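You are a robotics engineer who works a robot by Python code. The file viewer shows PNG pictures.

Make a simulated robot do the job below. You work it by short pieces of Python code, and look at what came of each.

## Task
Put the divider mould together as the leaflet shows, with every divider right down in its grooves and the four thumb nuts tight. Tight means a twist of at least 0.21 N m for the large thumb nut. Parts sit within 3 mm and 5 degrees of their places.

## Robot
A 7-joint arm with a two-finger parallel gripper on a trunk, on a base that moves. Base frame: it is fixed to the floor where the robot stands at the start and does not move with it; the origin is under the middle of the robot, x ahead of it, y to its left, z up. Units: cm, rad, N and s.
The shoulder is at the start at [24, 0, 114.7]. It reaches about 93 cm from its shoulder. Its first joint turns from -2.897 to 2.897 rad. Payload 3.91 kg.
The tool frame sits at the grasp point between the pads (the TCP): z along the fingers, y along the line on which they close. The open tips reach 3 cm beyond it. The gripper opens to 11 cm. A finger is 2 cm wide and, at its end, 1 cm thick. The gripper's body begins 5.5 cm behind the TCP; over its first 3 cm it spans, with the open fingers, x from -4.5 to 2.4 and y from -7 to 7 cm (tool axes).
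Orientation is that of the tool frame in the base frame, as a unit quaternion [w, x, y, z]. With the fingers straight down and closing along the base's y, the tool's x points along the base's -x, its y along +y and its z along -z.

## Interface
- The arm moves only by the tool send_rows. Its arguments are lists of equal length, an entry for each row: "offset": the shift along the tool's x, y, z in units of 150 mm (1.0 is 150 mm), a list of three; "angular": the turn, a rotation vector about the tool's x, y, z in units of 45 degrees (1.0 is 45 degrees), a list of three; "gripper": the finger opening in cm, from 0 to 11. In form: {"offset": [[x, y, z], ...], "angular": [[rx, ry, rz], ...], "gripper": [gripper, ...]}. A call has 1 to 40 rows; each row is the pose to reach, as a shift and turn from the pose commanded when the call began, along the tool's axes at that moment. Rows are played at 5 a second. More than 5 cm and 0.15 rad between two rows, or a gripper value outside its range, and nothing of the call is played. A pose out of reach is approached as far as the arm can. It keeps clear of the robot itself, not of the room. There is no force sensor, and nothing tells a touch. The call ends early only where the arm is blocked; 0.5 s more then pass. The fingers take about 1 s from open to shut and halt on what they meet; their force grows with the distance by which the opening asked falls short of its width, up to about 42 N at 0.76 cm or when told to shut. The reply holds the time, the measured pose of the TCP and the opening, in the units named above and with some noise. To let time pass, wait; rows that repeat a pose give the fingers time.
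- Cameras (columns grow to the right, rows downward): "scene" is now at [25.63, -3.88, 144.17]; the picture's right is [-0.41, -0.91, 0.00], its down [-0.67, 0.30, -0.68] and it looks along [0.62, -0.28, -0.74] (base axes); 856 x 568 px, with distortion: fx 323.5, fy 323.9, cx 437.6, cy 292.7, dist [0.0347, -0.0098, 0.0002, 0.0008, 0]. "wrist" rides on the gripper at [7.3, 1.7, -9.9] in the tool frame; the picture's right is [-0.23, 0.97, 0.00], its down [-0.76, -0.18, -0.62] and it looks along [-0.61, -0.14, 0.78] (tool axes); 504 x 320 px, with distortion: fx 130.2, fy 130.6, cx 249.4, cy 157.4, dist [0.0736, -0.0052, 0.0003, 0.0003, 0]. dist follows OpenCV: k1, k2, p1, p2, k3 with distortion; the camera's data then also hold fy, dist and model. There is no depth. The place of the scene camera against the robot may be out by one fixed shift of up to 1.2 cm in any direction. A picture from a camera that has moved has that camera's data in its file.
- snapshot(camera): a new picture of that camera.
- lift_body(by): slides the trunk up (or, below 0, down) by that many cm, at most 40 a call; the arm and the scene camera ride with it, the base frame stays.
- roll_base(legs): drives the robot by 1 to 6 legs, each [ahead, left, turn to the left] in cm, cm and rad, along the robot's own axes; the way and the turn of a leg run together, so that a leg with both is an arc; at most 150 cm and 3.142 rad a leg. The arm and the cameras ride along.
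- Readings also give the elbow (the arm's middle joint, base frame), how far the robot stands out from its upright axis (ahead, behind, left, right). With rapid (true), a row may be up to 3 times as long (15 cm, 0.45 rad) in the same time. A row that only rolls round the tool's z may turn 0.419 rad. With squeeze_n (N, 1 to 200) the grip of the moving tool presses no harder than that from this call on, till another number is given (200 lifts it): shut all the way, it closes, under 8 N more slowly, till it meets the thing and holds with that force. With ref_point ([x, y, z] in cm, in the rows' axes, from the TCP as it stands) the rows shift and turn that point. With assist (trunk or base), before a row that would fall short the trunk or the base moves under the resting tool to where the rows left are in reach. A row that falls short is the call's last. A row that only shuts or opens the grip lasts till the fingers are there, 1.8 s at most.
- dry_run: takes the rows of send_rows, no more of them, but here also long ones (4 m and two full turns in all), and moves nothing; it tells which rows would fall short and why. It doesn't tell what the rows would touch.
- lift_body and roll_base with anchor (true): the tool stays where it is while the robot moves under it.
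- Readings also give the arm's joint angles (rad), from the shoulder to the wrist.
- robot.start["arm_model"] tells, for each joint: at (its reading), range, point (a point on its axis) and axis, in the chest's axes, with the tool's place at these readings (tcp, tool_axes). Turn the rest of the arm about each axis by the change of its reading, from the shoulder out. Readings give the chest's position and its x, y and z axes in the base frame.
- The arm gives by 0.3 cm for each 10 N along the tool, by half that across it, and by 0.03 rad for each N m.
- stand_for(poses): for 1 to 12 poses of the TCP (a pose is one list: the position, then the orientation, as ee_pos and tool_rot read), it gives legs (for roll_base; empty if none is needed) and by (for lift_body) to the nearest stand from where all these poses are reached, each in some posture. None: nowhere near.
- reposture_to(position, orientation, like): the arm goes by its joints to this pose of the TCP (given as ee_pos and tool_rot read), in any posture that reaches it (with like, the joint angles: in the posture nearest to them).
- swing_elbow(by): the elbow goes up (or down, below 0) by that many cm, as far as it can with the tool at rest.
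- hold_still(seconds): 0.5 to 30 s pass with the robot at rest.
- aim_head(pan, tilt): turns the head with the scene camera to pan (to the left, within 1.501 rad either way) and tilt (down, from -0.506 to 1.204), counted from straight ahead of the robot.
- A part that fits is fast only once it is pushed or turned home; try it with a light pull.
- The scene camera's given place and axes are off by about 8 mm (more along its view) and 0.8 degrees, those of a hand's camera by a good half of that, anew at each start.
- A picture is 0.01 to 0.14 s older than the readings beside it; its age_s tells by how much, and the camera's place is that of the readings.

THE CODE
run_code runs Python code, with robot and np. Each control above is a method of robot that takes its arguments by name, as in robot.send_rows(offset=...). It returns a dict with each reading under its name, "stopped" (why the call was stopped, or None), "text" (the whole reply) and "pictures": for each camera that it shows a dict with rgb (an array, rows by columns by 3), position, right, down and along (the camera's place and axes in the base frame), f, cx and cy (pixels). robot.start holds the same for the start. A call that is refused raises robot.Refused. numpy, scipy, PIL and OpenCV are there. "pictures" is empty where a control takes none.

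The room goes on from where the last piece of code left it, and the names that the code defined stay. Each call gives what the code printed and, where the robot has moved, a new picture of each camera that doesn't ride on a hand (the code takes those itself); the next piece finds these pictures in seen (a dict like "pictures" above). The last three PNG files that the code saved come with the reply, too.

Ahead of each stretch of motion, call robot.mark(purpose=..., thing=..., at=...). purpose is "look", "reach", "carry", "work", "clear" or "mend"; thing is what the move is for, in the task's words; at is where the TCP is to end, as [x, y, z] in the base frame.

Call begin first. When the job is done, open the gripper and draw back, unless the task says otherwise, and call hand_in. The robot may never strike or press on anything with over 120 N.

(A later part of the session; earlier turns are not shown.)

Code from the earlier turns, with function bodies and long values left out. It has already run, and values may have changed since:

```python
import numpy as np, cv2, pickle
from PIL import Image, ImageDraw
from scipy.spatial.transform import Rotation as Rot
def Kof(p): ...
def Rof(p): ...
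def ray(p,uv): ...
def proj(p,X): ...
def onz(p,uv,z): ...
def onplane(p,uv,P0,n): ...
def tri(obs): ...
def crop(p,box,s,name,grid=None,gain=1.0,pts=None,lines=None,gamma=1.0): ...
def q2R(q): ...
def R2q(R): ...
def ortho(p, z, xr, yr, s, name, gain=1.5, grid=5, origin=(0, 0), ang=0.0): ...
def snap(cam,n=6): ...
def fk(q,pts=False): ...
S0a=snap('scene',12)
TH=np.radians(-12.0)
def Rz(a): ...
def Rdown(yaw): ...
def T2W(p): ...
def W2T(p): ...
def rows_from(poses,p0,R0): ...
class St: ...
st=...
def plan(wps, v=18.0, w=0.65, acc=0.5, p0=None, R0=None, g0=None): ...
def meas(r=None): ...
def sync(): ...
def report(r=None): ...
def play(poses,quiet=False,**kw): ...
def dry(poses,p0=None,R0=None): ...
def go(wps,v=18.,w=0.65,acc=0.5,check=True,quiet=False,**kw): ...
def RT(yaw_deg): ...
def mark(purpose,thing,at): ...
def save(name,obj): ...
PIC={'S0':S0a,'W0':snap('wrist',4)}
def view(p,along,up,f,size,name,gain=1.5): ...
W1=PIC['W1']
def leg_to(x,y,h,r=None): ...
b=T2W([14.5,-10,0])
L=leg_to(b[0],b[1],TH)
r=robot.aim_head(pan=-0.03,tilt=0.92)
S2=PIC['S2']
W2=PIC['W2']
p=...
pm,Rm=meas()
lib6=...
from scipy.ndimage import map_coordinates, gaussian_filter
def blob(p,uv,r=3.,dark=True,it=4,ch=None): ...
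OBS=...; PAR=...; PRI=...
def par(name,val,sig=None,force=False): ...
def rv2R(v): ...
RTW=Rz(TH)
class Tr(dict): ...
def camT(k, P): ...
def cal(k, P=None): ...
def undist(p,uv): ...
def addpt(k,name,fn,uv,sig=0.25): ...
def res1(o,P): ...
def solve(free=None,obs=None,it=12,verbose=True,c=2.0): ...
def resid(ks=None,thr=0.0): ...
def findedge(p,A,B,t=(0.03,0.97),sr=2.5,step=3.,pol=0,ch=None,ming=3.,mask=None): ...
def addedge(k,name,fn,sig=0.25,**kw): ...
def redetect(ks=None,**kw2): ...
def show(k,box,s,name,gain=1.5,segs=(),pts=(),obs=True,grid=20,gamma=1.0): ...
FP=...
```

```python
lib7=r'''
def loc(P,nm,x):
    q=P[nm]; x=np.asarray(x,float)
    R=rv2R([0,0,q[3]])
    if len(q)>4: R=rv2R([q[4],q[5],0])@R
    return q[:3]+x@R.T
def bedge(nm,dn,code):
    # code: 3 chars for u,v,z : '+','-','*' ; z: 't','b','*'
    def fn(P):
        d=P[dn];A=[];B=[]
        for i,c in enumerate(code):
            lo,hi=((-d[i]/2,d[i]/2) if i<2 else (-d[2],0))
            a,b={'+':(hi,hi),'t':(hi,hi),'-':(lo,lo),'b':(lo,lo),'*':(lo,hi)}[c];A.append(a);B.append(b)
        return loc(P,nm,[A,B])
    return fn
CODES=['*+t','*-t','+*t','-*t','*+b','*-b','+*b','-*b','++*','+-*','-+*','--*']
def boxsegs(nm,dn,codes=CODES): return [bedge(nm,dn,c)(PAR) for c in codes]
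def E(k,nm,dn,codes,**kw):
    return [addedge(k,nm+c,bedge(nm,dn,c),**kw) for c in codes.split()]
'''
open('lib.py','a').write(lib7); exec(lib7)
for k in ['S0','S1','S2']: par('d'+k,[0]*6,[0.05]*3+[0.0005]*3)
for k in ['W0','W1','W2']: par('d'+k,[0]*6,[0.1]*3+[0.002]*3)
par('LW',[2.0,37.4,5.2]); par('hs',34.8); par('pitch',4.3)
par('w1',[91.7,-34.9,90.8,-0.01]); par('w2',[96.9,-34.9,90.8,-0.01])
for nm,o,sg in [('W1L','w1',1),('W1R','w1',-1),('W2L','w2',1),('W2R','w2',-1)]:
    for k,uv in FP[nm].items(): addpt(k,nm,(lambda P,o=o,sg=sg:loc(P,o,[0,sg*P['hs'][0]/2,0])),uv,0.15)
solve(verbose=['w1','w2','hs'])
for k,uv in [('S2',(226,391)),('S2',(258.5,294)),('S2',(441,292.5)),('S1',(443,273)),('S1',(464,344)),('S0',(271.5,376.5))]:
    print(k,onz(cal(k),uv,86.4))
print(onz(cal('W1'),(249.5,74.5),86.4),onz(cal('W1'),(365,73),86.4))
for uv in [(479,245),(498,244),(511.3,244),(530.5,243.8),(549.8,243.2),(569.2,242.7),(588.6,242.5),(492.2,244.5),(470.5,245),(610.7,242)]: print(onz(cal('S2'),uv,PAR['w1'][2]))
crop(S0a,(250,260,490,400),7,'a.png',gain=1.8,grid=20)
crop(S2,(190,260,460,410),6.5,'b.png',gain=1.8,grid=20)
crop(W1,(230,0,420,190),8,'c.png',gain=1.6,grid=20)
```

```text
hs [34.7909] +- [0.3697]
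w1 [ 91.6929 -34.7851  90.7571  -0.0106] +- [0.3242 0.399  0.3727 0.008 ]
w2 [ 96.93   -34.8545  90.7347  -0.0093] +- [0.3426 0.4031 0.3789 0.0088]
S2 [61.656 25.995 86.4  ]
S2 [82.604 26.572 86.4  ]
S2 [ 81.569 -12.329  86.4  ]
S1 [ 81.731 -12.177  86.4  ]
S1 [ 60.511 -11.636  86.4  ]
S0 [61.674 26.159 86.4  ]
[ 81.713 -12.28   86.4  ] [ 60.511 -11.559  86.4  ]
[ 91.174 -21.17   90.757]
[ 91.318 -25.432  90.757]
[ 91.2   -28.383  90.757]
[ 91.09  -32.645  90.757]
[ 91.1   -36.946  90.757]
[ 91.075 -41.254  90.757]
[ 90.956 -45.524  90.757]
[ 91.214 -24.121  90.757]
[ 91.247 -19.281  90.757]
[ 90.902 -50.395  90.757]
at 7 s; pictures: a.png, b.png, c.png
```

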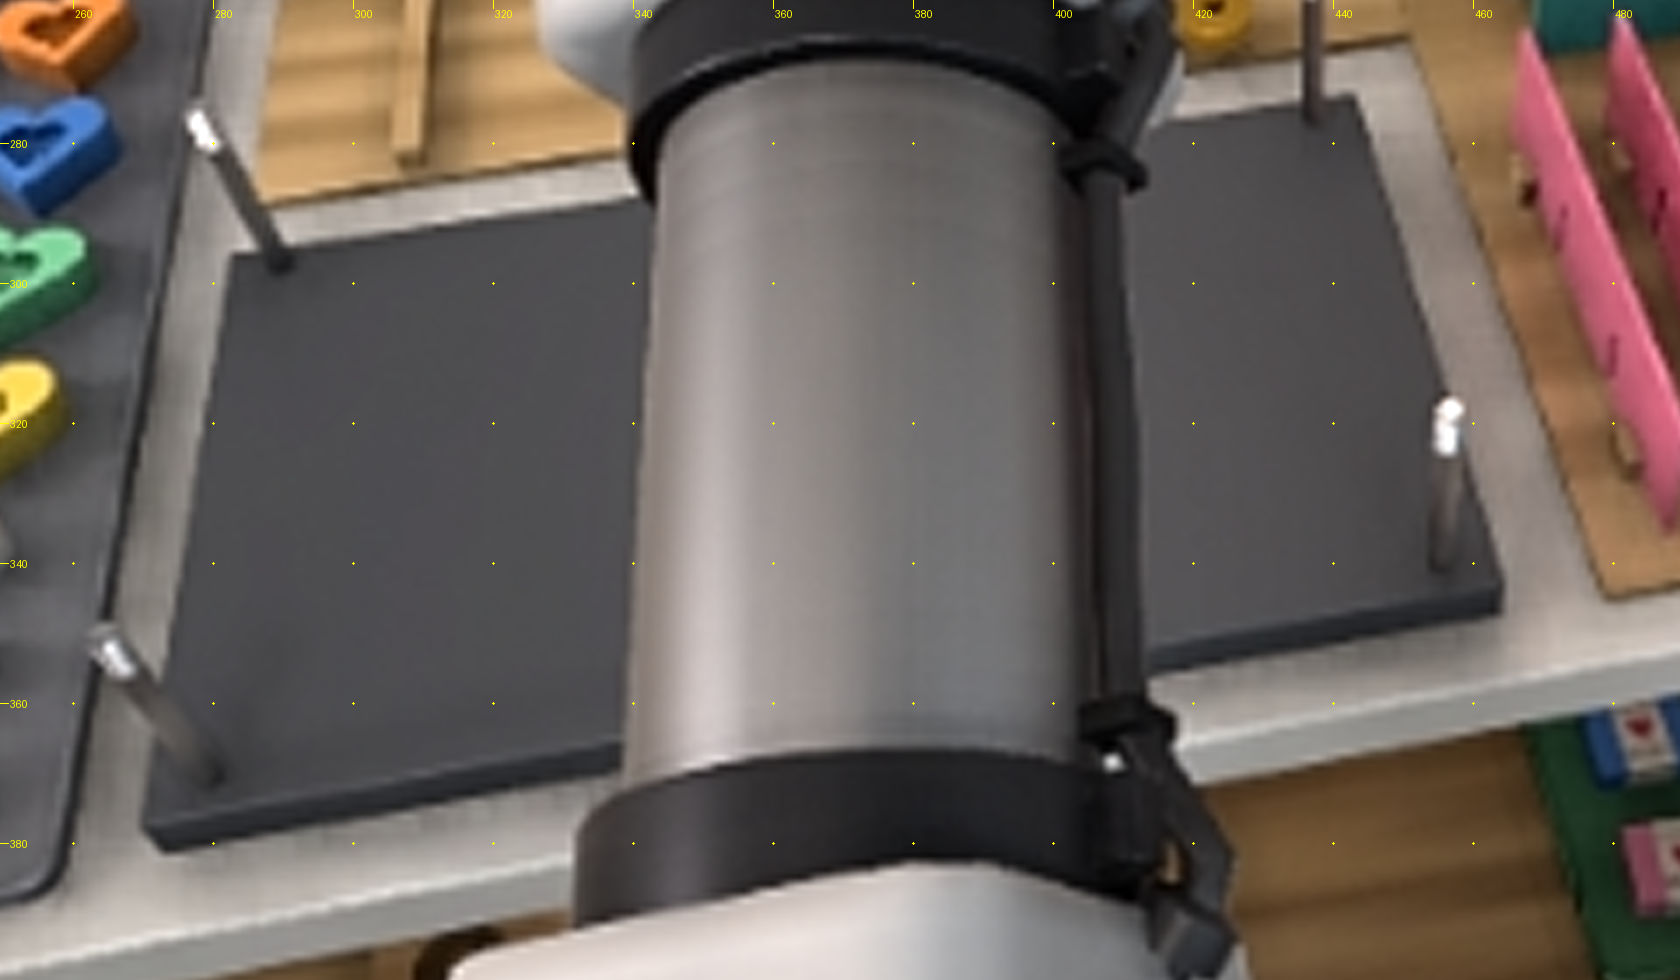

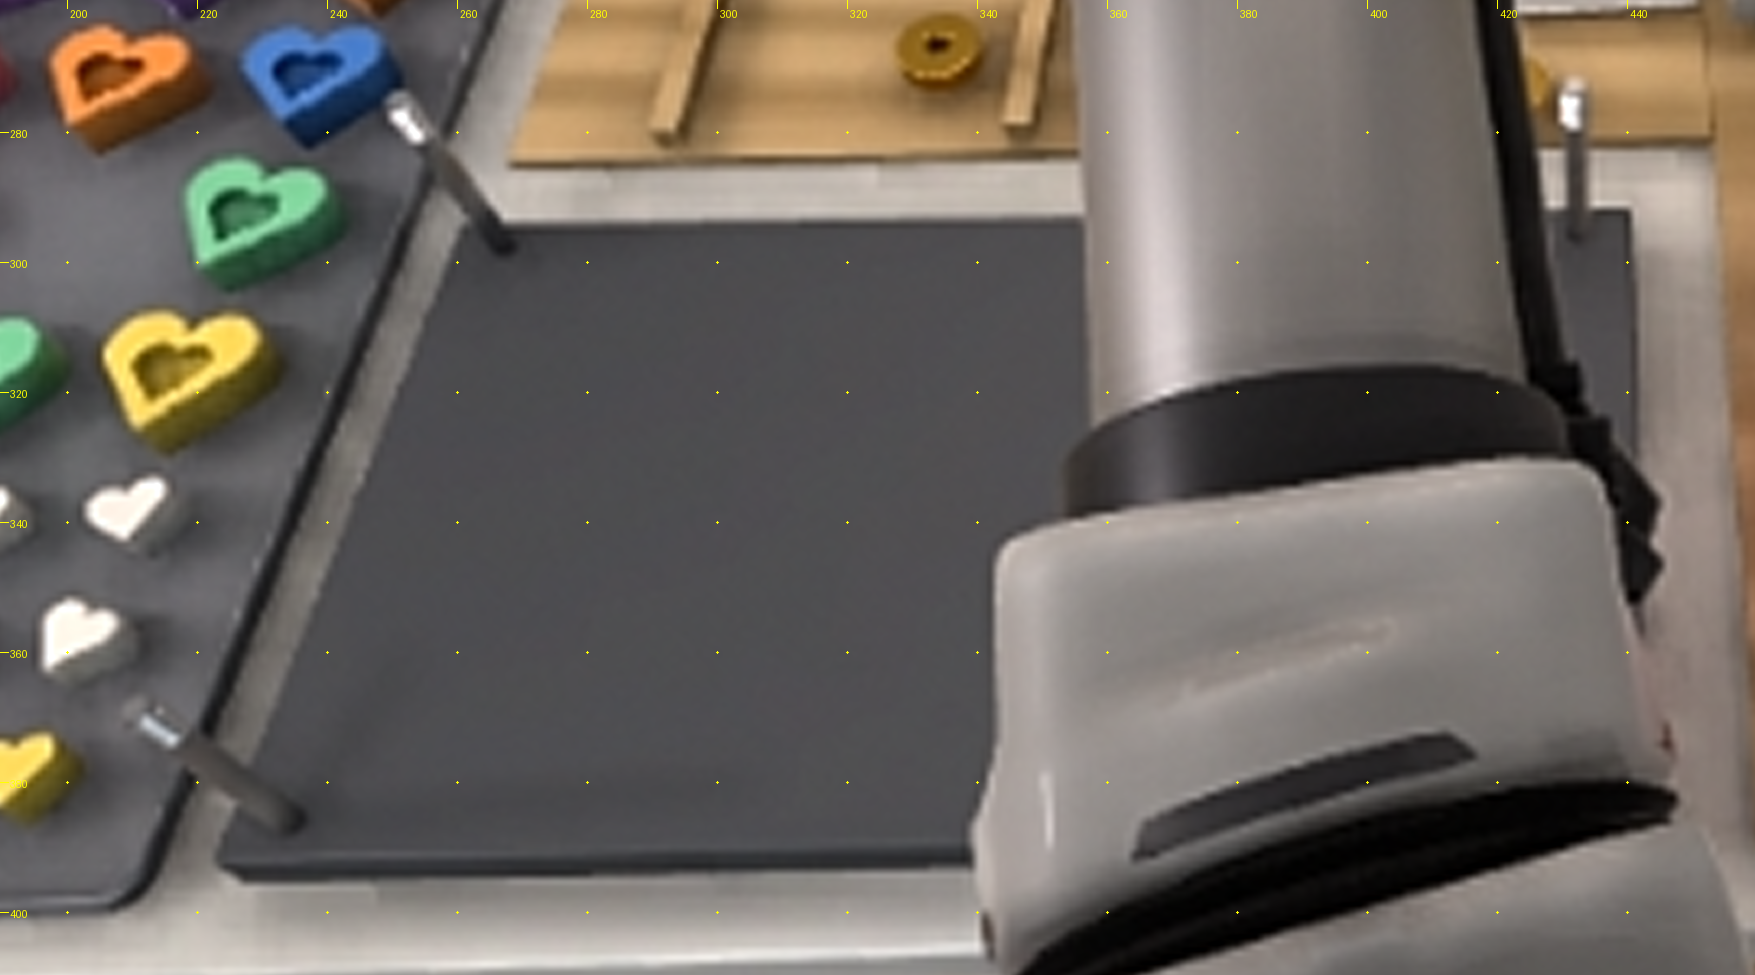

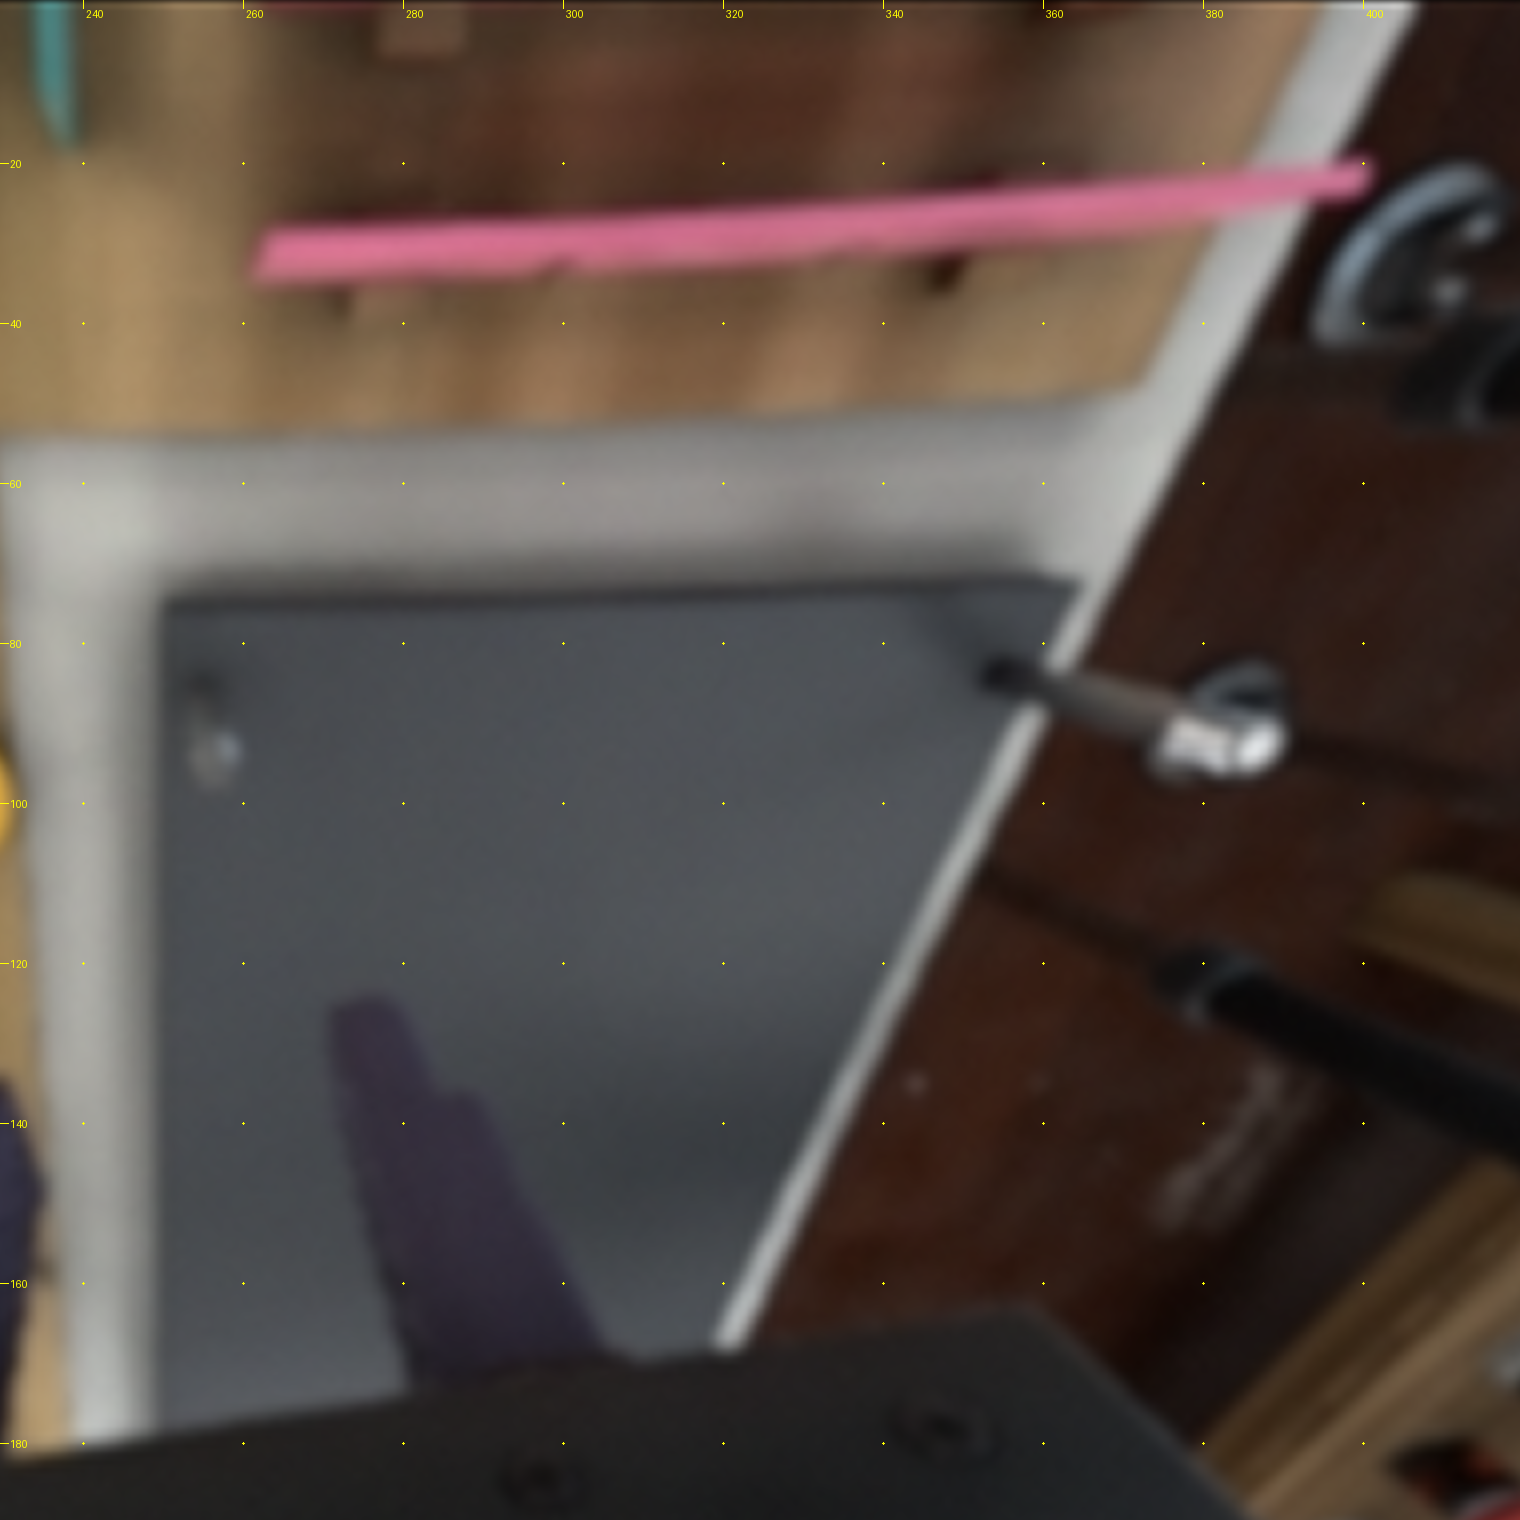

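```python
lib8=r'''
def armmask(p,r):
    H,W=p['rgb'].shape[:2];m=np.zeros((H,W),np.uint8)
    pos,R,J=fk(r['joint angles'],True);C=np.array(r['chest position']);A=np.array(r['chest axes']).T
    w=lambda x:C+A@np.array(x)
    tp,tR=w(pos),A@R;tl=lambda x:tp+tR@np.array(x,float);g=r['finger_gap']/2
    if W>600:
        caps=[(w(J[0]),w(J[1]),8),(w(J[1]),w(J[2]),6),(w(J[2]),w(J[3]),5.2),(w(J[3]),w(J[3]),6.5),(w(J[3]),w(J[4]),5.5),(w(J[4]),w(J[5]),4.2),(w(J[5]),tl([0,0,-13]),5),(tl([-1,-4.5,-9]),tl([-1,4.5,-9]),4.2),(tl([0,0,-14]),tl([9,2,-12]),2.8)]
        for s in(1,-1): caps.append((tl([0,s*(g+.7),-6]),tl([0,s*(g+.6),2.2]),1.5))
        for a,b,rad in caps:
            for t in np.linspace(0,1,25):
                X=a+(b-a)*t;d=X-p['position'];L=np.linalg.norm(d)
                if L<rad*1.2: continue
                d/=L;e1=np.cross(d,[0.3,0.5,0.8]);e1/=np.linalg.norm(e1);e2=np.cross(d,e1);an=np.linspace(0,6.283,24)[:,None]
                Y=X+rad*L/np.sqrt(L*L-rad*rad)*(np.cos(an)*e1+np.sin(an)*e2)
                Y=Y[((Y-p['position'])@p['along'])/np.linalg.norm(Y-p['position'],axis=1)>0.45]
                if len(Y)>2: cv2.fillConvexPoly(m,cv2.convexHull(proj(p,Y).astype(np.int32)),1)
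    else:
        cv2.fillPoly(m,[np.array([(65,320),(128,226),(153,190),(200,179),(300,164),(360,159),(400,196),(504,300),(504,320)],np.int32)],1)
        q=dict(p,position=np.array([7.3,1.7,-9.9]),right=[-0.2272,0.9738,0],down=[-0.7617,-0.1773,-0.6232],along=[-0.6068,-0.1421,0.782])
        for s in(1,-1):
            for (z0,z1,th) in [(-6,1.0,1.7),(0,3.1,1.1)]:
                Y=np.array([[x,s*y,z] for x in(-1.1,1.1) for y in(g-.05,g+th) for z in(z0,z1)])
                cv2.fillConvexPoly(m,cv2.convexHull(np.round(proj(q,Y)).astype(np.int32)),1)
        m=cv2.dilate(m,np.ones((5,5),np.uint8))
    return m
def take(k,cam,n=5):
    p=snap(cam,n);p['rd']={a:b for a,b in st.last.items() if a!='pictures'};p['mask']=armmask(p,st.last);p['cmd']=(st.p.copy(),st.R.copy());PIC[k]=p
    par('d'+k,[0]*6,[0.05]*3+[0.0007]*3 if cam=='scene' else [0.1]*3+[0.002]*3,force=True);return p
def stud(P,su,sv,h): return loc(P,'base',[su*P['ss'][0]/2,sv*P['hs'][0]/2,h])
'''
open('lib.py','a').write(lib8); exec(lib8)
for k,r in [('S0',robot.start),('W0',robot.start),('S1',st.log[0][2]),('W1',st.log[0][2]),('S2',st.last),('W2',st.last)]:
    PIC[k]['rd']={a:b for a,b in r.items() if a!='pictures'}; PIC[k]['mask']=armmask(PIC[k],r)
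par('base',[71.6,7.1,86.4,-0.026]); par('BD',[21.1,38.2,1.2]); par('ss',18.9); par('sh',7.0)
for it in range(3):
    for k in ['S0','S1','S2']:
        E(k,'base','BD','+*t *+t',sr=3,ming=6); E(k,'base','BD','-*t',sr=1.5,ming=2); E(k,'base','BD','-*b',sr=2,ming=6)
        if k!='S2':E(k,'base','BD','*-t',sr=3,ming=6)
    E('W1','base','BD','+*t -*t',sr=3,ming=4); E('W1','base','BD','*-t',sr=2,ming=2,pol=1)
    for k in ['S1','S2']:
        E(k,'w2','LW','+*t',sr=2,ming=6); E(k,'w1','LW','+*t -*t',sr=1.5,ming=4); E(k,'w2','LW','-*t',sr=1.5,ming=4)
    E('W2','w1','LW','+*t -*t',sr=3,ming=6);E('W2','w2','LW','+*t',sr=3,ming=6,t=(0,0.3));E('W2','w2','LW','-*t',sr=2,ming=6)
    for o in('w1','w2'):
        E('W1',o,'LW','+*t -*t',sr=3,ming=4,t=(0.94,0.995));E('W1',o,'LW','*+t',sr=3,ming=4,t=(0.2,0.8));E('W1',o,'LW','-+*',sr=3,ming=3,t=(0.2,0.8))
    solve(verbose=False)
solve();resid(thr=0.2)
sp=[stud(PAR,a,b,h) for a in(1,-1) for b in (1,-1) for h in(0,7)]
show('W1',(100,0,420,190),5,'a.png',pts=sp);show('S1',(290,190,640,390),5,'b.png',pts=sp);show('S2',(190,200,650,420),4,'c.png',pts=sp)
```

```text
BD [21.1743 38.3877  1.5266] +- [0.1239 0.216  0.0506]
LW [ 2.0581 36.9887  5.2001] +- [ 0.0198  0.2219 50.    ]
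b1L [92.7552  4.984  85.9676] +- [0.3166 0.3299 0.3711]
b1R [ 93.1644 -13.9116  85.9269] +- [0.3052 0.3141 0.371 ]
base [71.7994  7.0689 86.5566 -0.0242] +- [0.2983 0.3135 0.3515 0.0038]
dS0 [-0.0106 -0.001   0.0142  0.      0.     -0.0001] +- [0.0427 0.0419 0.0443 0.0005 0.0004 0.0005]
dS1 [-0.0085 -0.0114 -0.0087 -0.      0.0001  0.0001] +- [0.0426 0.0422 0.0443 0.0005 0.0004 0.0004]
dS2 [ 0.0163  0.0135 -0.0096  0.0001 -0.0001 -0.    ] +- [0.0472 0.0459 0.0442 0.0005 0.0005 0.0005]
dW1 [ 0.0363 -0.0179  0.0261 -0.0001 -0.0007 -0.0014] +- [0.0892 0.0935 0.0893 0.0018 0.0019 0.0017]
dW2 [-0.0251  0.0137 -0.0098  0.0001  0.0003  0.0014] +- [0.0903 0.0952 0.0894 0.0019 0.0019 0.0017]
hs [34.5003] +- [0.2106]
nutA [89.8557 11.6827 86.7641] +- [0.4276 0.3432 0.4587]
nutB [87.1742 -8.1263 86.8542] +- [0.2919 0.3099 0.3645]
nutC [ 74.2887 -48.3592  86.5722] +- [0.4097 0.4582 0.5267]
scam [ 0.2224  0.1199  0.5967 -0.012   0.0008  0.0101  0.0004] +- [0.3566 0.3719 0.5187 0.0028 0.0034 0.0029 0.002 ]
sshift [-0.2786  0.1052 -0.4057] +- [0.3563 0.3864 0.4122]
w1 [ 91.586  -34.6577  90.9     -0.0174] +- [0.2908 0.336  0.3506 0.0038]
w2 [ 96.7872 -34.7427  90.8727  -0.0173] +- [0.3025 0.3423 0.3546 0.0039]
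wcam [-0.0813  0.0236 -0.2982  0.0009 -0.0023 -0.002  -0.    ] +- [0.268  0.276  0.3378 0.0035 0.0035 0.0037 0.0019]
S1 w2+*t[-0.27]
at 7 s; pictures: a.png, b.png, c.png
```

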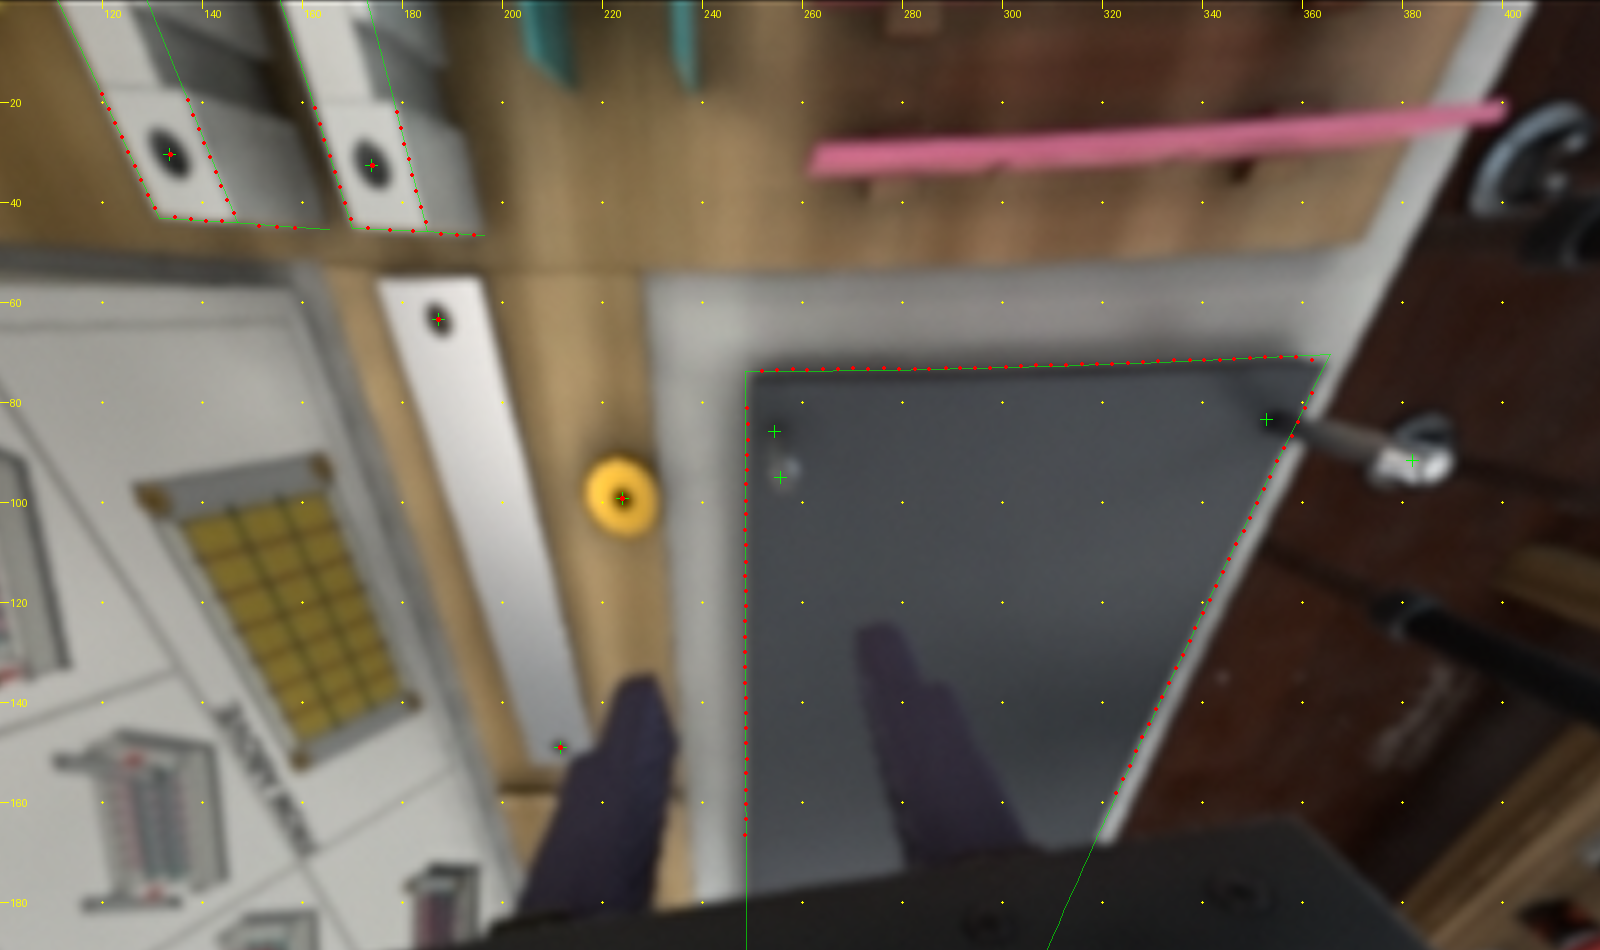

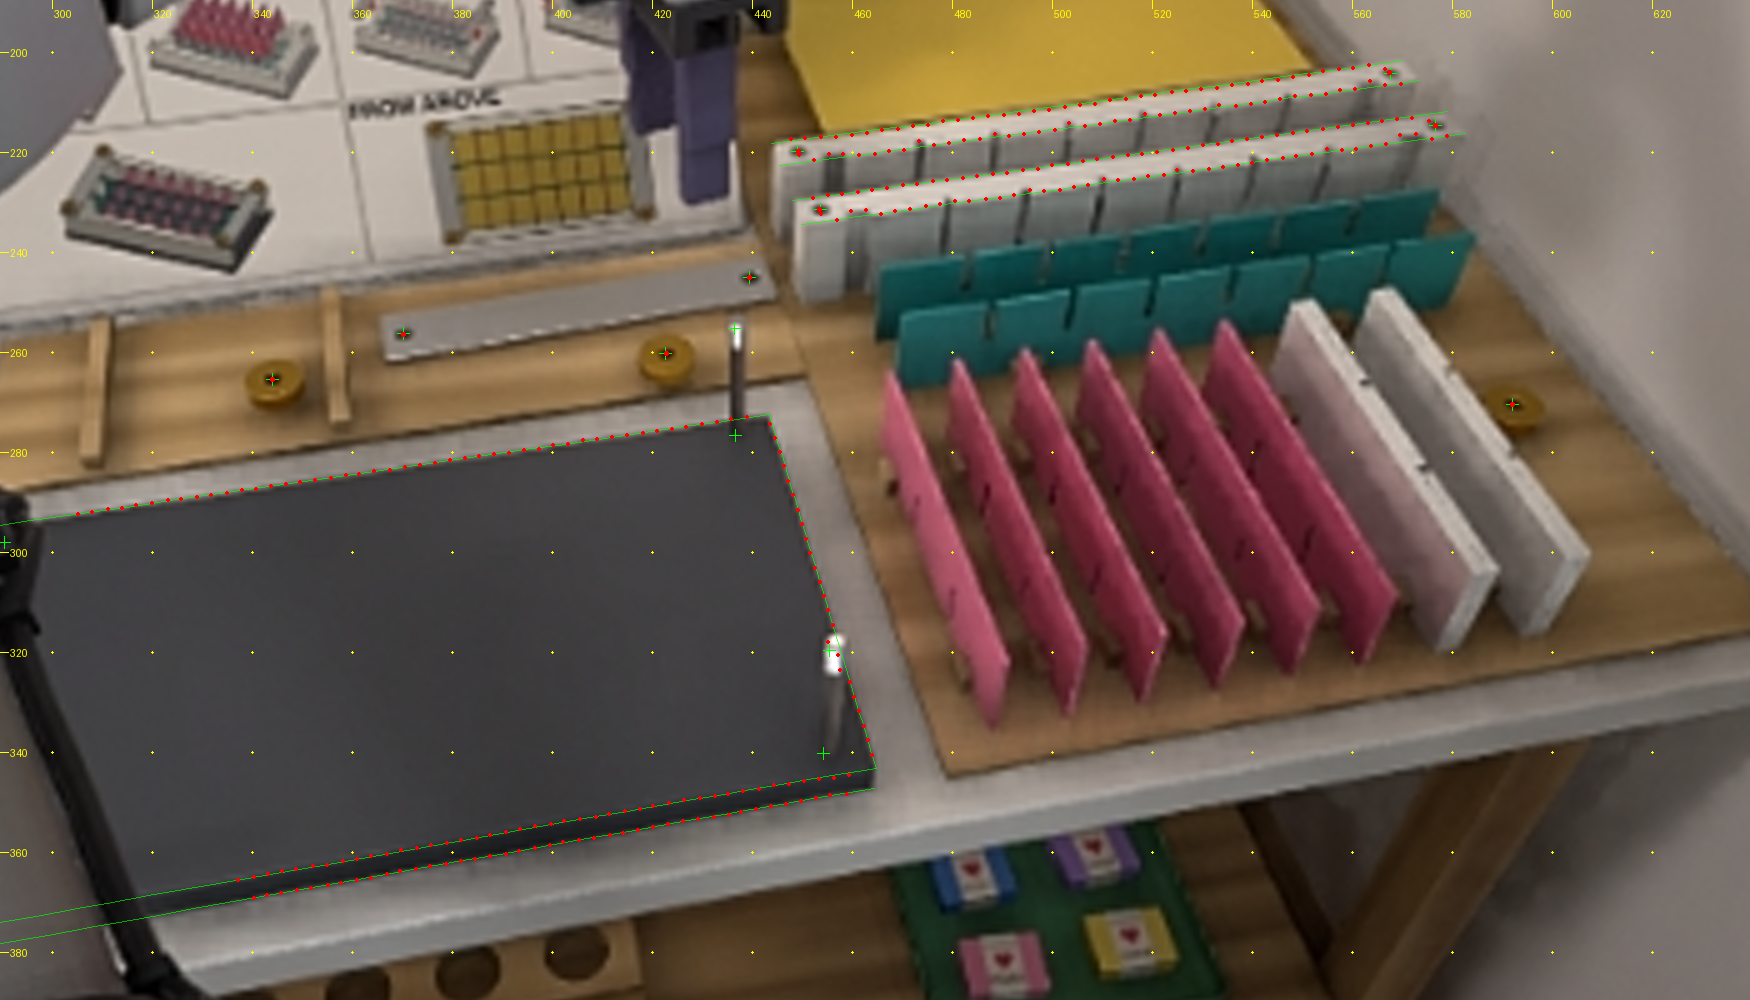

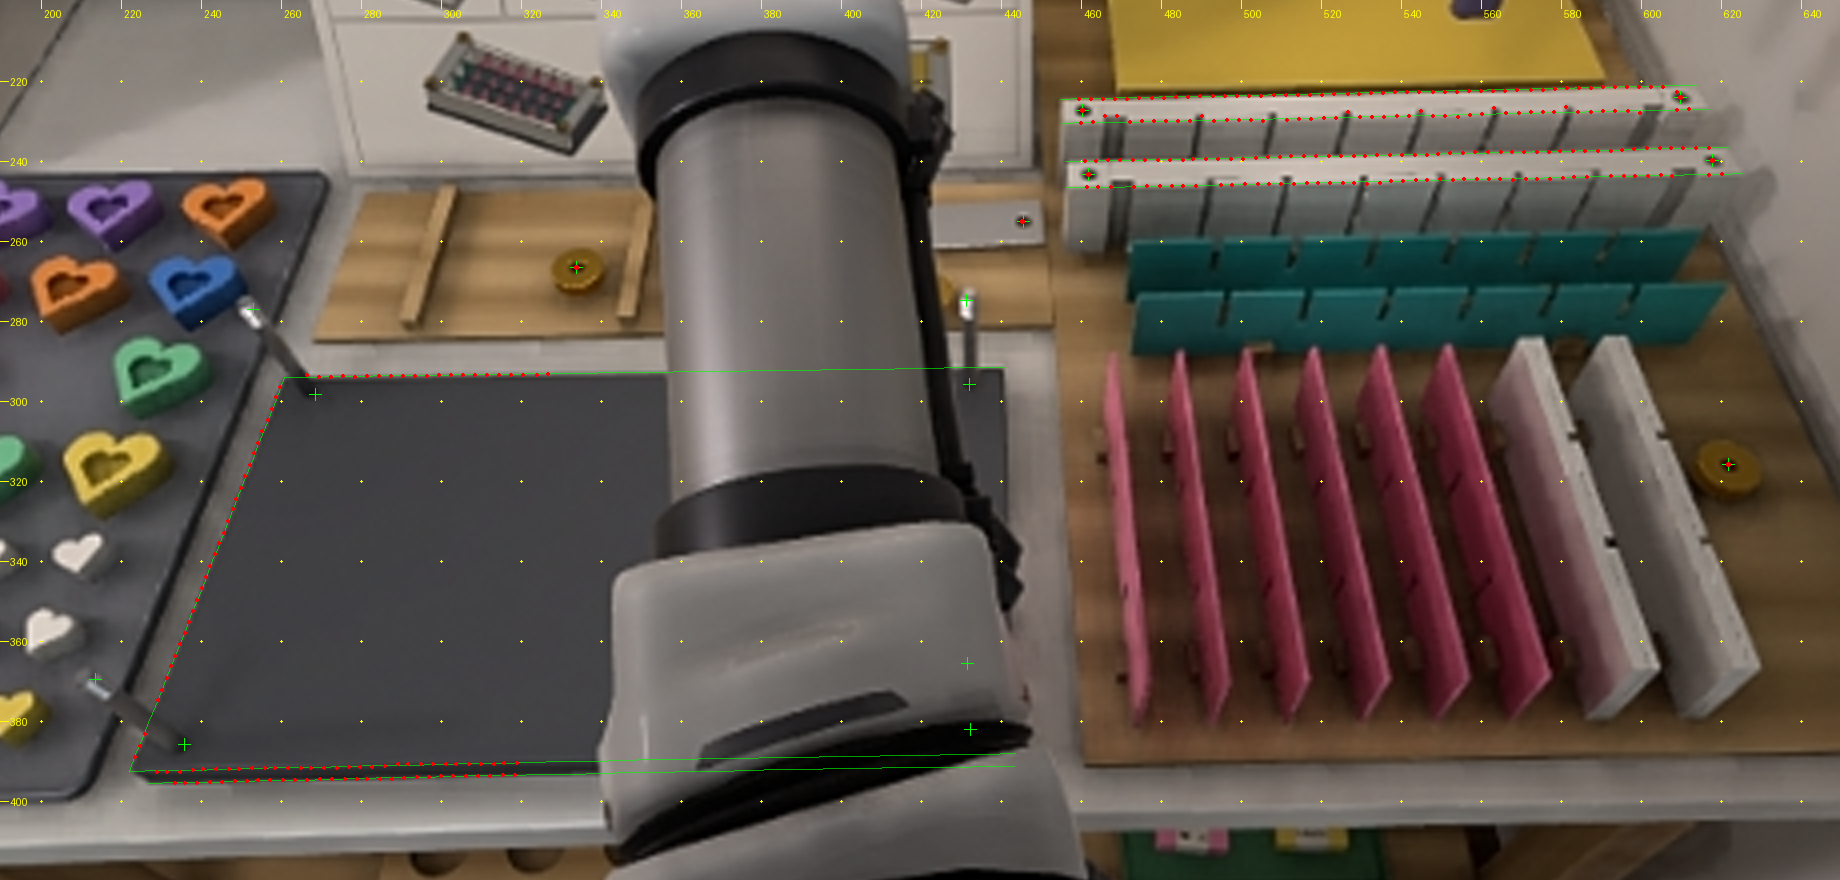

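```python
w1=PAR['w1'].copy()
mark('reach','long wall',T2W([w1[0],w1[1],90.4]))
r=go([dict(p=T2W([w1[0],w1[1],95.5]),R=RT(-90+np.degrees(w1[3])),g=3.5)],v=14)
take('W3','wrist');take('S3','scene',3)
print(W2T(PIC['W3']['position']),PIC['W3']['right'],PIC['W3']['along'])
def fingsegs(k):
    p=PIC[k];o,R=toolT(k,PAR);g=p['rd']['finger_gap']/2;S=[]
    for s in(1,-1):
        for x in(1,-1):
            S.append((o+R@[x,s*g,-3],o+R@[x,s*g,3])); S.append((o+R@[x,s*(g+1),0],o+R@[x,s*(g+1),3])); S.append((o+R@[x,s*g,3],o+R@[x,s*(g+1),3]))
        S.append((o+R@[1,s*g,3],o+R@[-1,s*g,3]))
    return S
# nominal mount of the wrist camera in the tool frame
CW_R=Rof(dict(right=[-0.2272,0.9738,0],down=[-0.7617,-0.1773,-0.6232],along=[-0.6068,-0.1421,0.782])); CW_p=np.array([7.27,1.70,-9.93])
def toolT(k,P):
    p=PIC[k]; camT(k,P)
    R=p['_R'].T@CW_R; o=p['_o'].copy()
    if 'd'+k in P:
        d=P['d'+k]; o=o+d[:3]; R=rv2R(d[3:6])@R
    return o-R@CW_p,R
for k in ['W0','W1','W2','W3']:
    o,R=toolT(k,{**PAR,'d'+k:np.zeros(6)}); rd=PIC[k]['rd']; print(k,o,W2T(rd['ee_pos'])-o,Rot.from_matrix(RTW.T@q2R(rd['tool_rot'])@R.T).as_rotvec()*1000)
show('W3',(130,0,370,200),7,'a.png',segs=boxsegs('w1','LW')+boxsegs('w2','LW')+fingsegs('W3'),gain=1.8)
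show('W0',(140,100,400,210),7,'b.png',segs=fingsegs('W0'),gain=2.2)
```

```text
t 8.9 T [ 91.657 -34.6    95.78 ] err [0.071 0.058 0.28 ] rot err(mrad) [-1.5  1.3  4.3] gap 3.59 q [-0.29, 1.646, 1.618, 1.449, 1.489, 1.534, 0.431] elbow [ 74.   -3.2 117. ] chest z 114.76 stopped None
[ 89.778 -41.777 105.88 ] [-0.899  0.437  0.002] [ 0.271  0.56  -0.783]
W0 [ 47.163 -29.257 117.52 ] [-0.031 -0.044 -0.04 ] [ 0.3   -0.006  0.   ]
W1 [ 81.675  -8.099 105.948] [ 0.036 -0.102 -0.058] [ 0.946  0.748 -1.63 ]
W2 [ 92.603 -34.892 106.107] [ 0.019 -0.115 -0.287] [ 0.411 -1.898 -1.934]
W3 [ 91.557 -34.534  95.944] [ 0.1   -0.065 -0.164] [-1.271 -1.015  0.911]
at 9 s; pictures: scene, a.png, b.png
```

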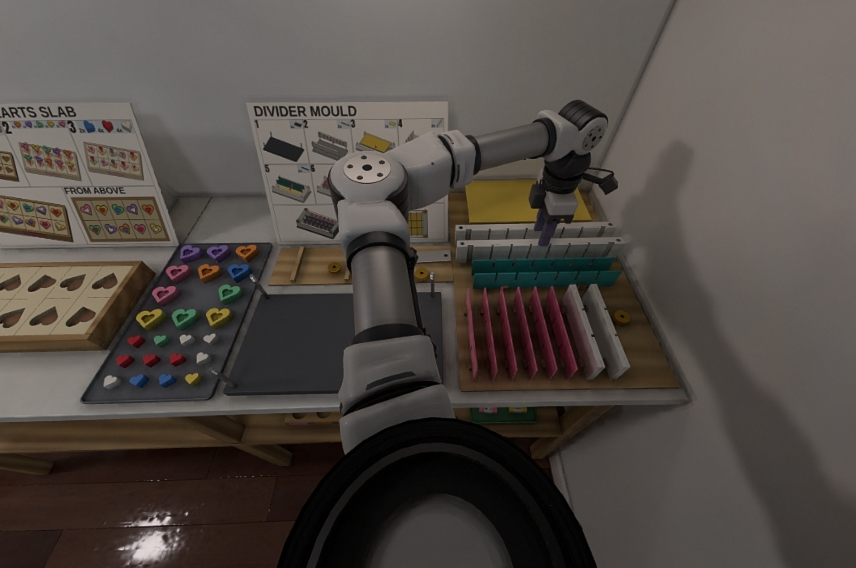

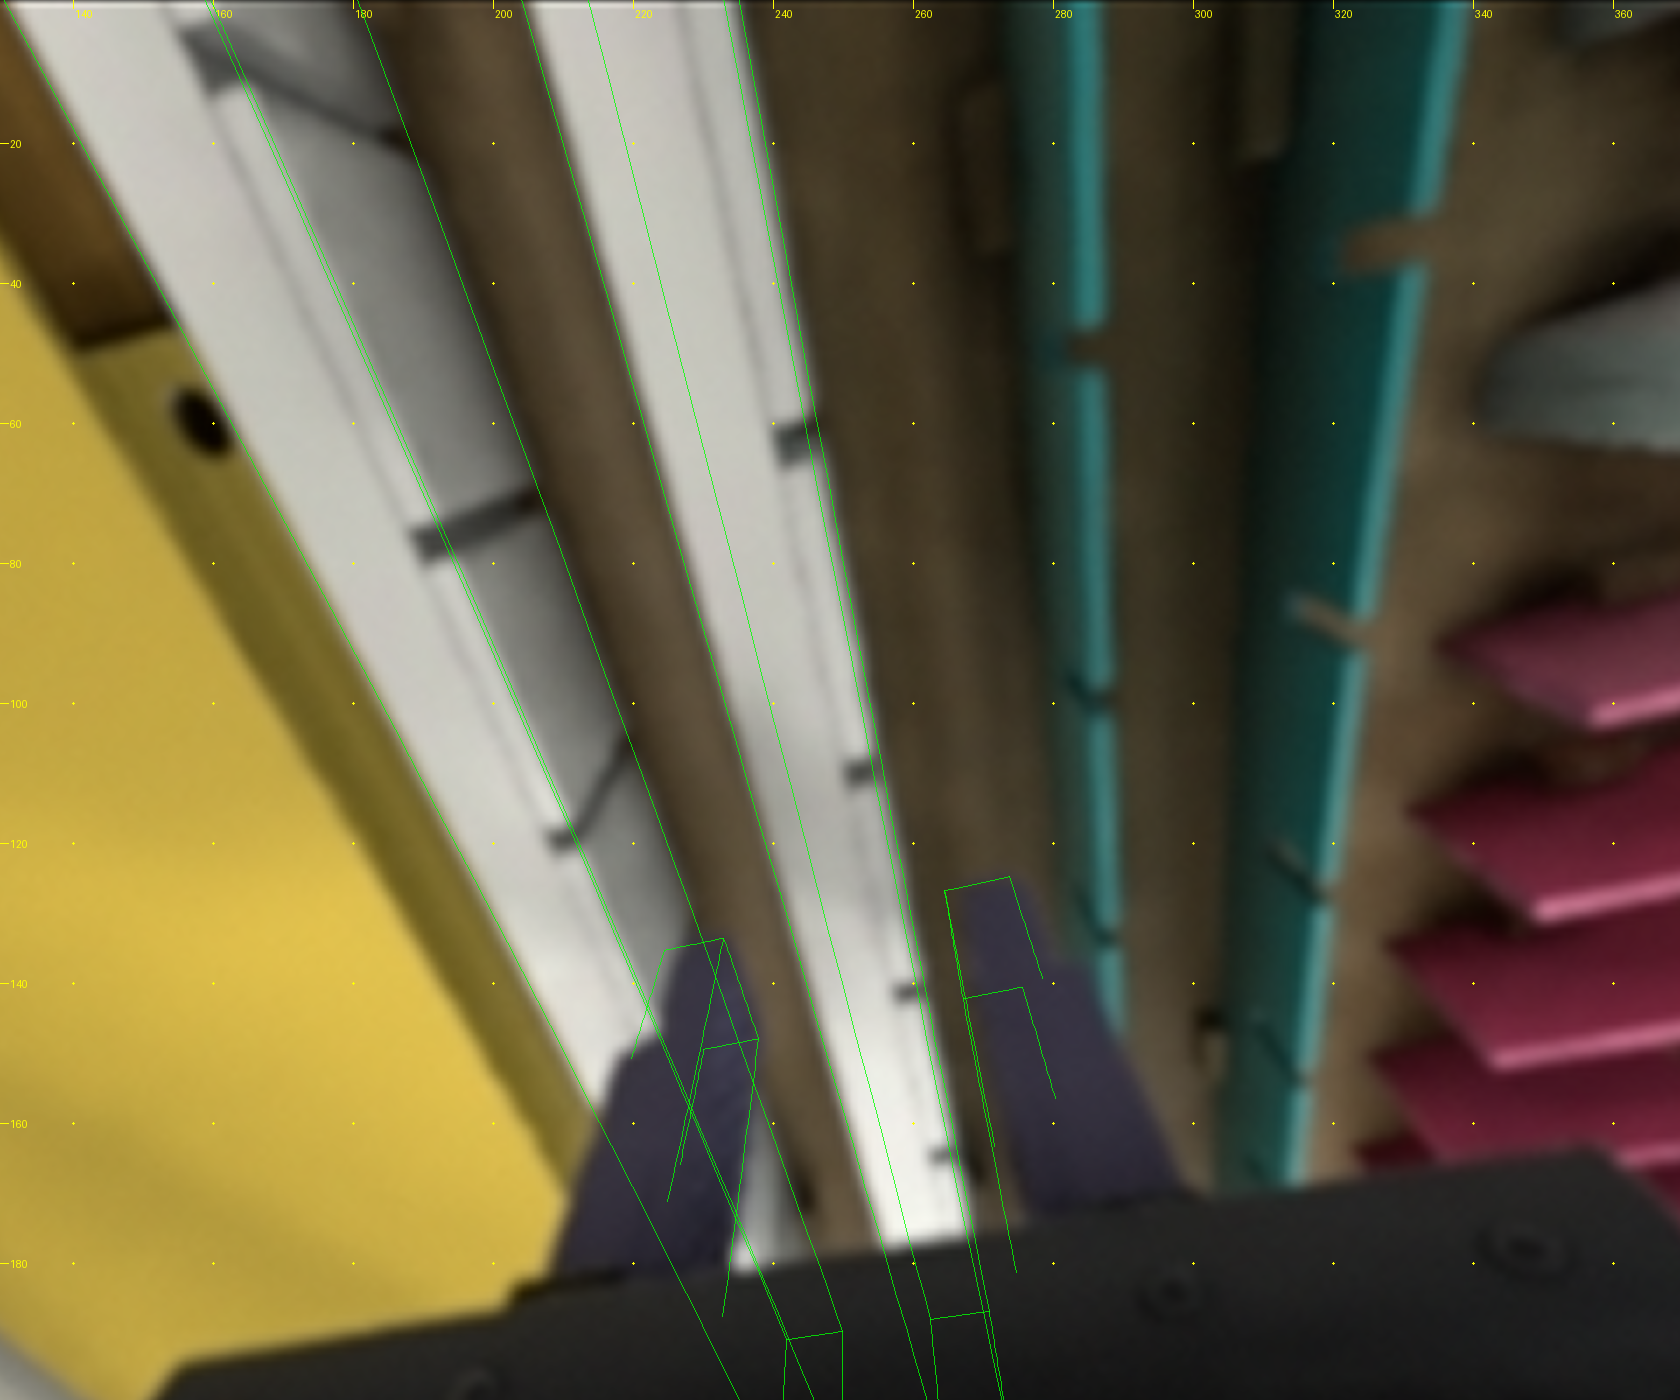

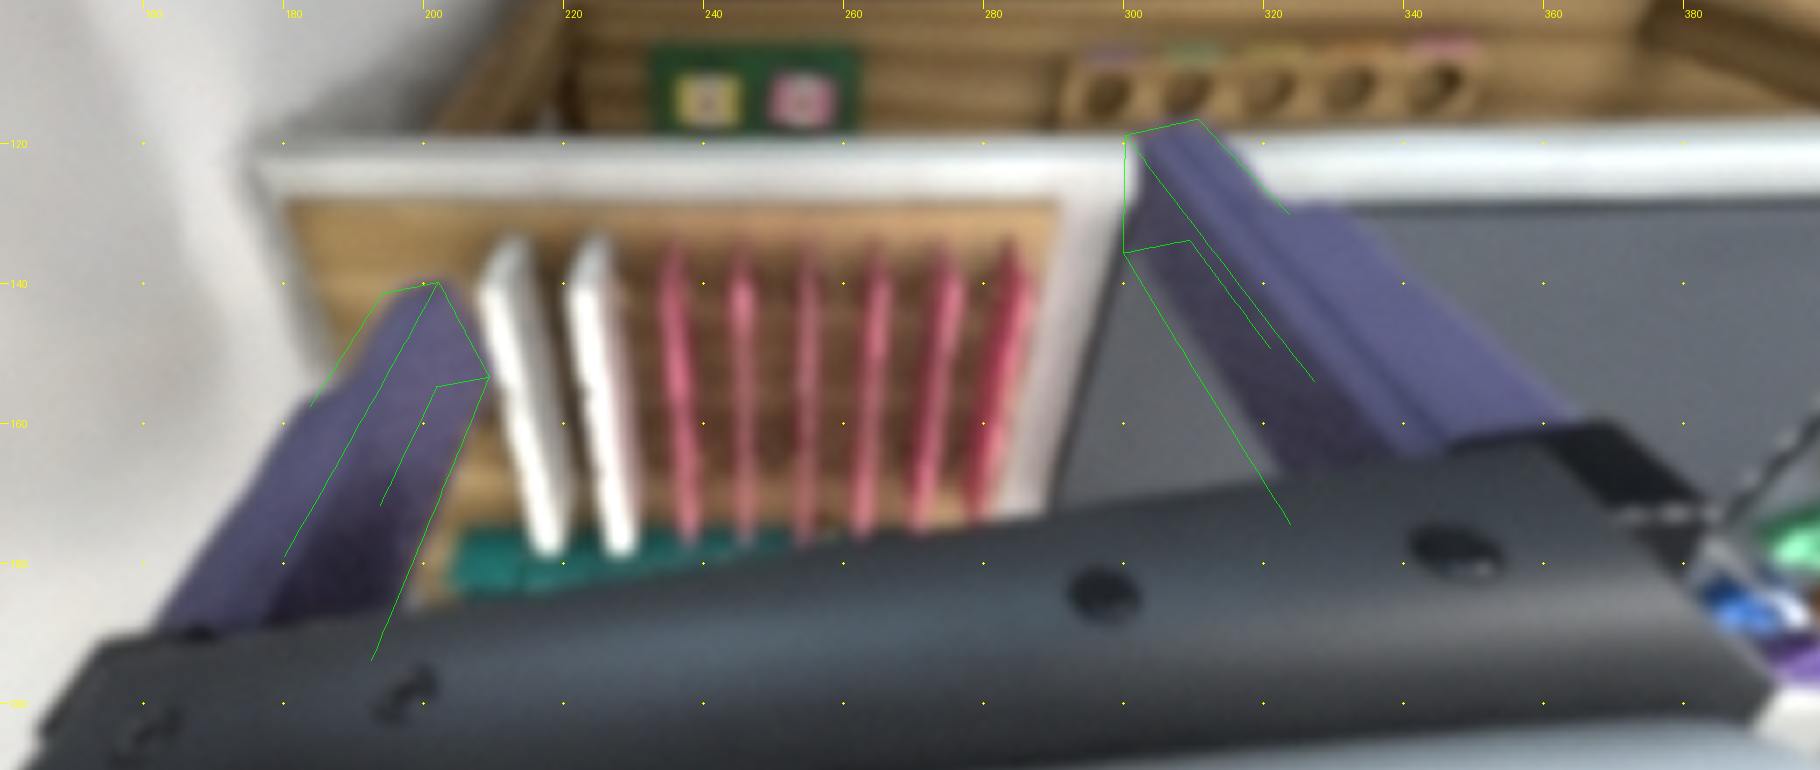

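```python
par('fing',[1.0,0.0,3.0,1.0,1.6,1.0],[0.05,0.1,0.1,0.1,0.3,0.1])  # half width, gap offset, tip z, tip thickness, upper thickness, outer half width
def fedge(k,s,which):
    g=PIC[k]['rd']['finger_gap']/2
    def fn(P):
        o,R=toolT(k,P);fw,go,zt,t1,t2,fo=P['fing'];y=s*(g+go)
        A,B={'far':([-fw,y,-1],[-fw,y,2.5]),'tipin':([-0.6,y,zt],[0.6,y,zt]),'tip':([fw,y+s*0.25,zt],[fw,y+s*0.7,zt]),'out':([fo,y+s*t1,1.3],[fo,y+s*t1,2.6]),'up':([fo,y+s*t2,-2.5],[fo,y+s*t2,0.2])}[which]
        return np.array([o+R@A,o+R@B])
    return fn
def addfingers(k,items,sr=3):
    m=PIC[k].pop('mask')
    for s,wh in items: addedge(k,'f%d%s'%(s,wh),fedge(k,s,wh),sr=sr,ming=3,step=2,sig=0.3)
    PIC[k]['mask']=m
ALLF=[(s,w) for s in(1,-1) for w in('far','tipin','tip','out','up')]
par('gd',0.72)
def notch(o,i): return lambda P:loc(P,o,[-P['gd'][0],(i-2.5)*P['pitch'][0],0])
PAR['pitch'][:]=4.25
for it in range(3):
    addfingers('W0',ALLF); addfingers('W2',[i for i in ALLF if i!=(1,'tipin')]); addfingers('W3',[i for i in ALLF if i!=(1,'tipin')]); 
    E('W3','w1','LW','+*t',sr=3,ming=6);E('W3','w1','LW','-*t',sr=2,ming=6,t=(0.42,0.7));E('W3','w2','LW','+*t -*t',sr=2,ming=6)
    E('S3','w2','LW','+*t',sr=2,ming=6); E('S3','w1','LW','+*t -*t',sr=1.5,ming=4);E('S3','base','BD','+*t *+t',sr=3,ming=6); E('S3','base','BD','-*b',sr=2,ming=6)
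    if it==0:
        for nm,o,sg in [('W1L','w1',1),('W1R','w1',-1),('W2L','w2',1),('W2R','w2',-1)]:
            addpt('S3',nm,(lambda P,o=o,sg=sg:loc(P,o,[0,sg*P['hs'][0]/2,0])),blob(PIC['S3'],FP[nm]['S2'],2),0.15)
        for nm in('nutC','nutA','b1R','nutB'):
            addpt('S3',nm,(lambda P,nm=nm:P[nm]),blob(PIC['S3'],proj(cal('S3'),PAR[nm]),2),0.25)
    solve(verbose=False)
solve();resid(thr=0.25)
show('W3',(130,0,370,200),7,'a.png',pts=[notch(o,i)(PAR) for o in('w1','w2') for i in range(6)],gain=1.8)
show('W0',(140,100,400,210),7,'b.png',gain=2.2)
```

```text
BD [21.1419 38.3563  1.5248] +- [0.1119 0.1953 0.05  ]
LW [ 2.0527 36.9525  5.2001] +- [ 0.0153  0.2036 50.    ]
b1L [92.8635  4.8947 86.2753] +- [0.1342 0.1717 0.2117]
b1R [ 93.2585 -13.9732  86.2521] +- [0.1121 0.1191 0.2011]
base [71.9287  6.9967 86.8813 -0.0244] +- [0.1272 0.1725 0.1846 0.0024]
dS0 [-0.0085 -0.0006  0.0181  0.     -0.     -0.0001] +- [0.0422 0.0412 0.0435 0.0005 0.0004 0.0005]
dS1 [-0.0033 -0.0145 -0.0086 -0.0001  0.0001  0.0001] +- [0.0421 0.0415 0.0435 0.0004 0.0004 0.0004]
dS2 [ 0.0045  0.0049 -0.0021  0.     -0.     -0.0001] +- [0.0395 0.0408 0.0382 0.0004 0.0004 0.0004]
dS3 [ 0.0051  0.0106 -0.0096  0.0001  0.      0.0001] +- [0.0402 0.0417 0.0388 0.0005 0.0006 0.0005]
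dW0 [ 0.      0.      0.      0.0001 -0.0003 -0.0001] +- [0.1   0.1   0.1   0.002 0.002 0.002]
dW1 [ 0.0076 -0.043   0.0581 -0.     -0.0009 -0.0017] +- [0.0788 0.0912 0.0827 0.0018 0.0017 0.0016]
dW2 [-0.0499  0.0422  0.048   0.0003  0.0005  0.0019] +- [0.0725 0.0932 0.081  0.0019 0.0018 0.0015]
dW3 [ 0.0509 -0.001  -0.097  -0.0004 -0.0003 -0.0003] +- [0.0686 0.1    0.0762 0.002  0.0019 0.0016]
fing [0.9556 0.0784 3.0278 0.9314 1.3642 0.931 ] +- [0.0157 0.0168 0.0956 0.0254 0.0218 0.0369]
hs [34.4687] +- [0.1928]
nutA [89.9696 11.5966 87.0866] +- [0.2826 0.2037 0.3189]
nutB [87.2776 -8.2004 87.1736] +- [0.1008 0.1273 0.1966]
nutC [ 74.386  -48.3654  86.9344] +- [0.272  0.3148 0.3978]
scam [ 0.1459 -0.0469  0.5785 -0.0124  0.0016  0.0101  0.0006] +- [0.333  0.3455 0.476  0.0025 0.0029 0.0017 0.0019]
sshift [-0.2169  0.0424 -0.2258] +- [0.2812 0.3391 0.3855]
w1 [ 91.6727 -34.6987  91.2423  -0.0171] +- [0.0699 0.1443 0.1628 0.0022]
w2 [ 96.8795 -34.7873  91.1982  -0.0168] +- [0.0831 0.1465 0.166  0.0023]
wcam [-0.2325  0.1843 -0.491   0.0021 -0.0019 -0.0014 -0.0003] +- [0.0315 0.0756 0.1047 0.0031 0.0021 0.0016 0.0019]
S1 w2+*t[-0.27]
W0 f1tip[-0.32] f1up[1.48] f-1tipin[1.54] f-1up[-0.34]
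W2 f1tip[0.36] f1out[1.56]
W3 f1up[0.44] f-1far[-0.27]
at 9 s; pictures: a.png, b.png
```

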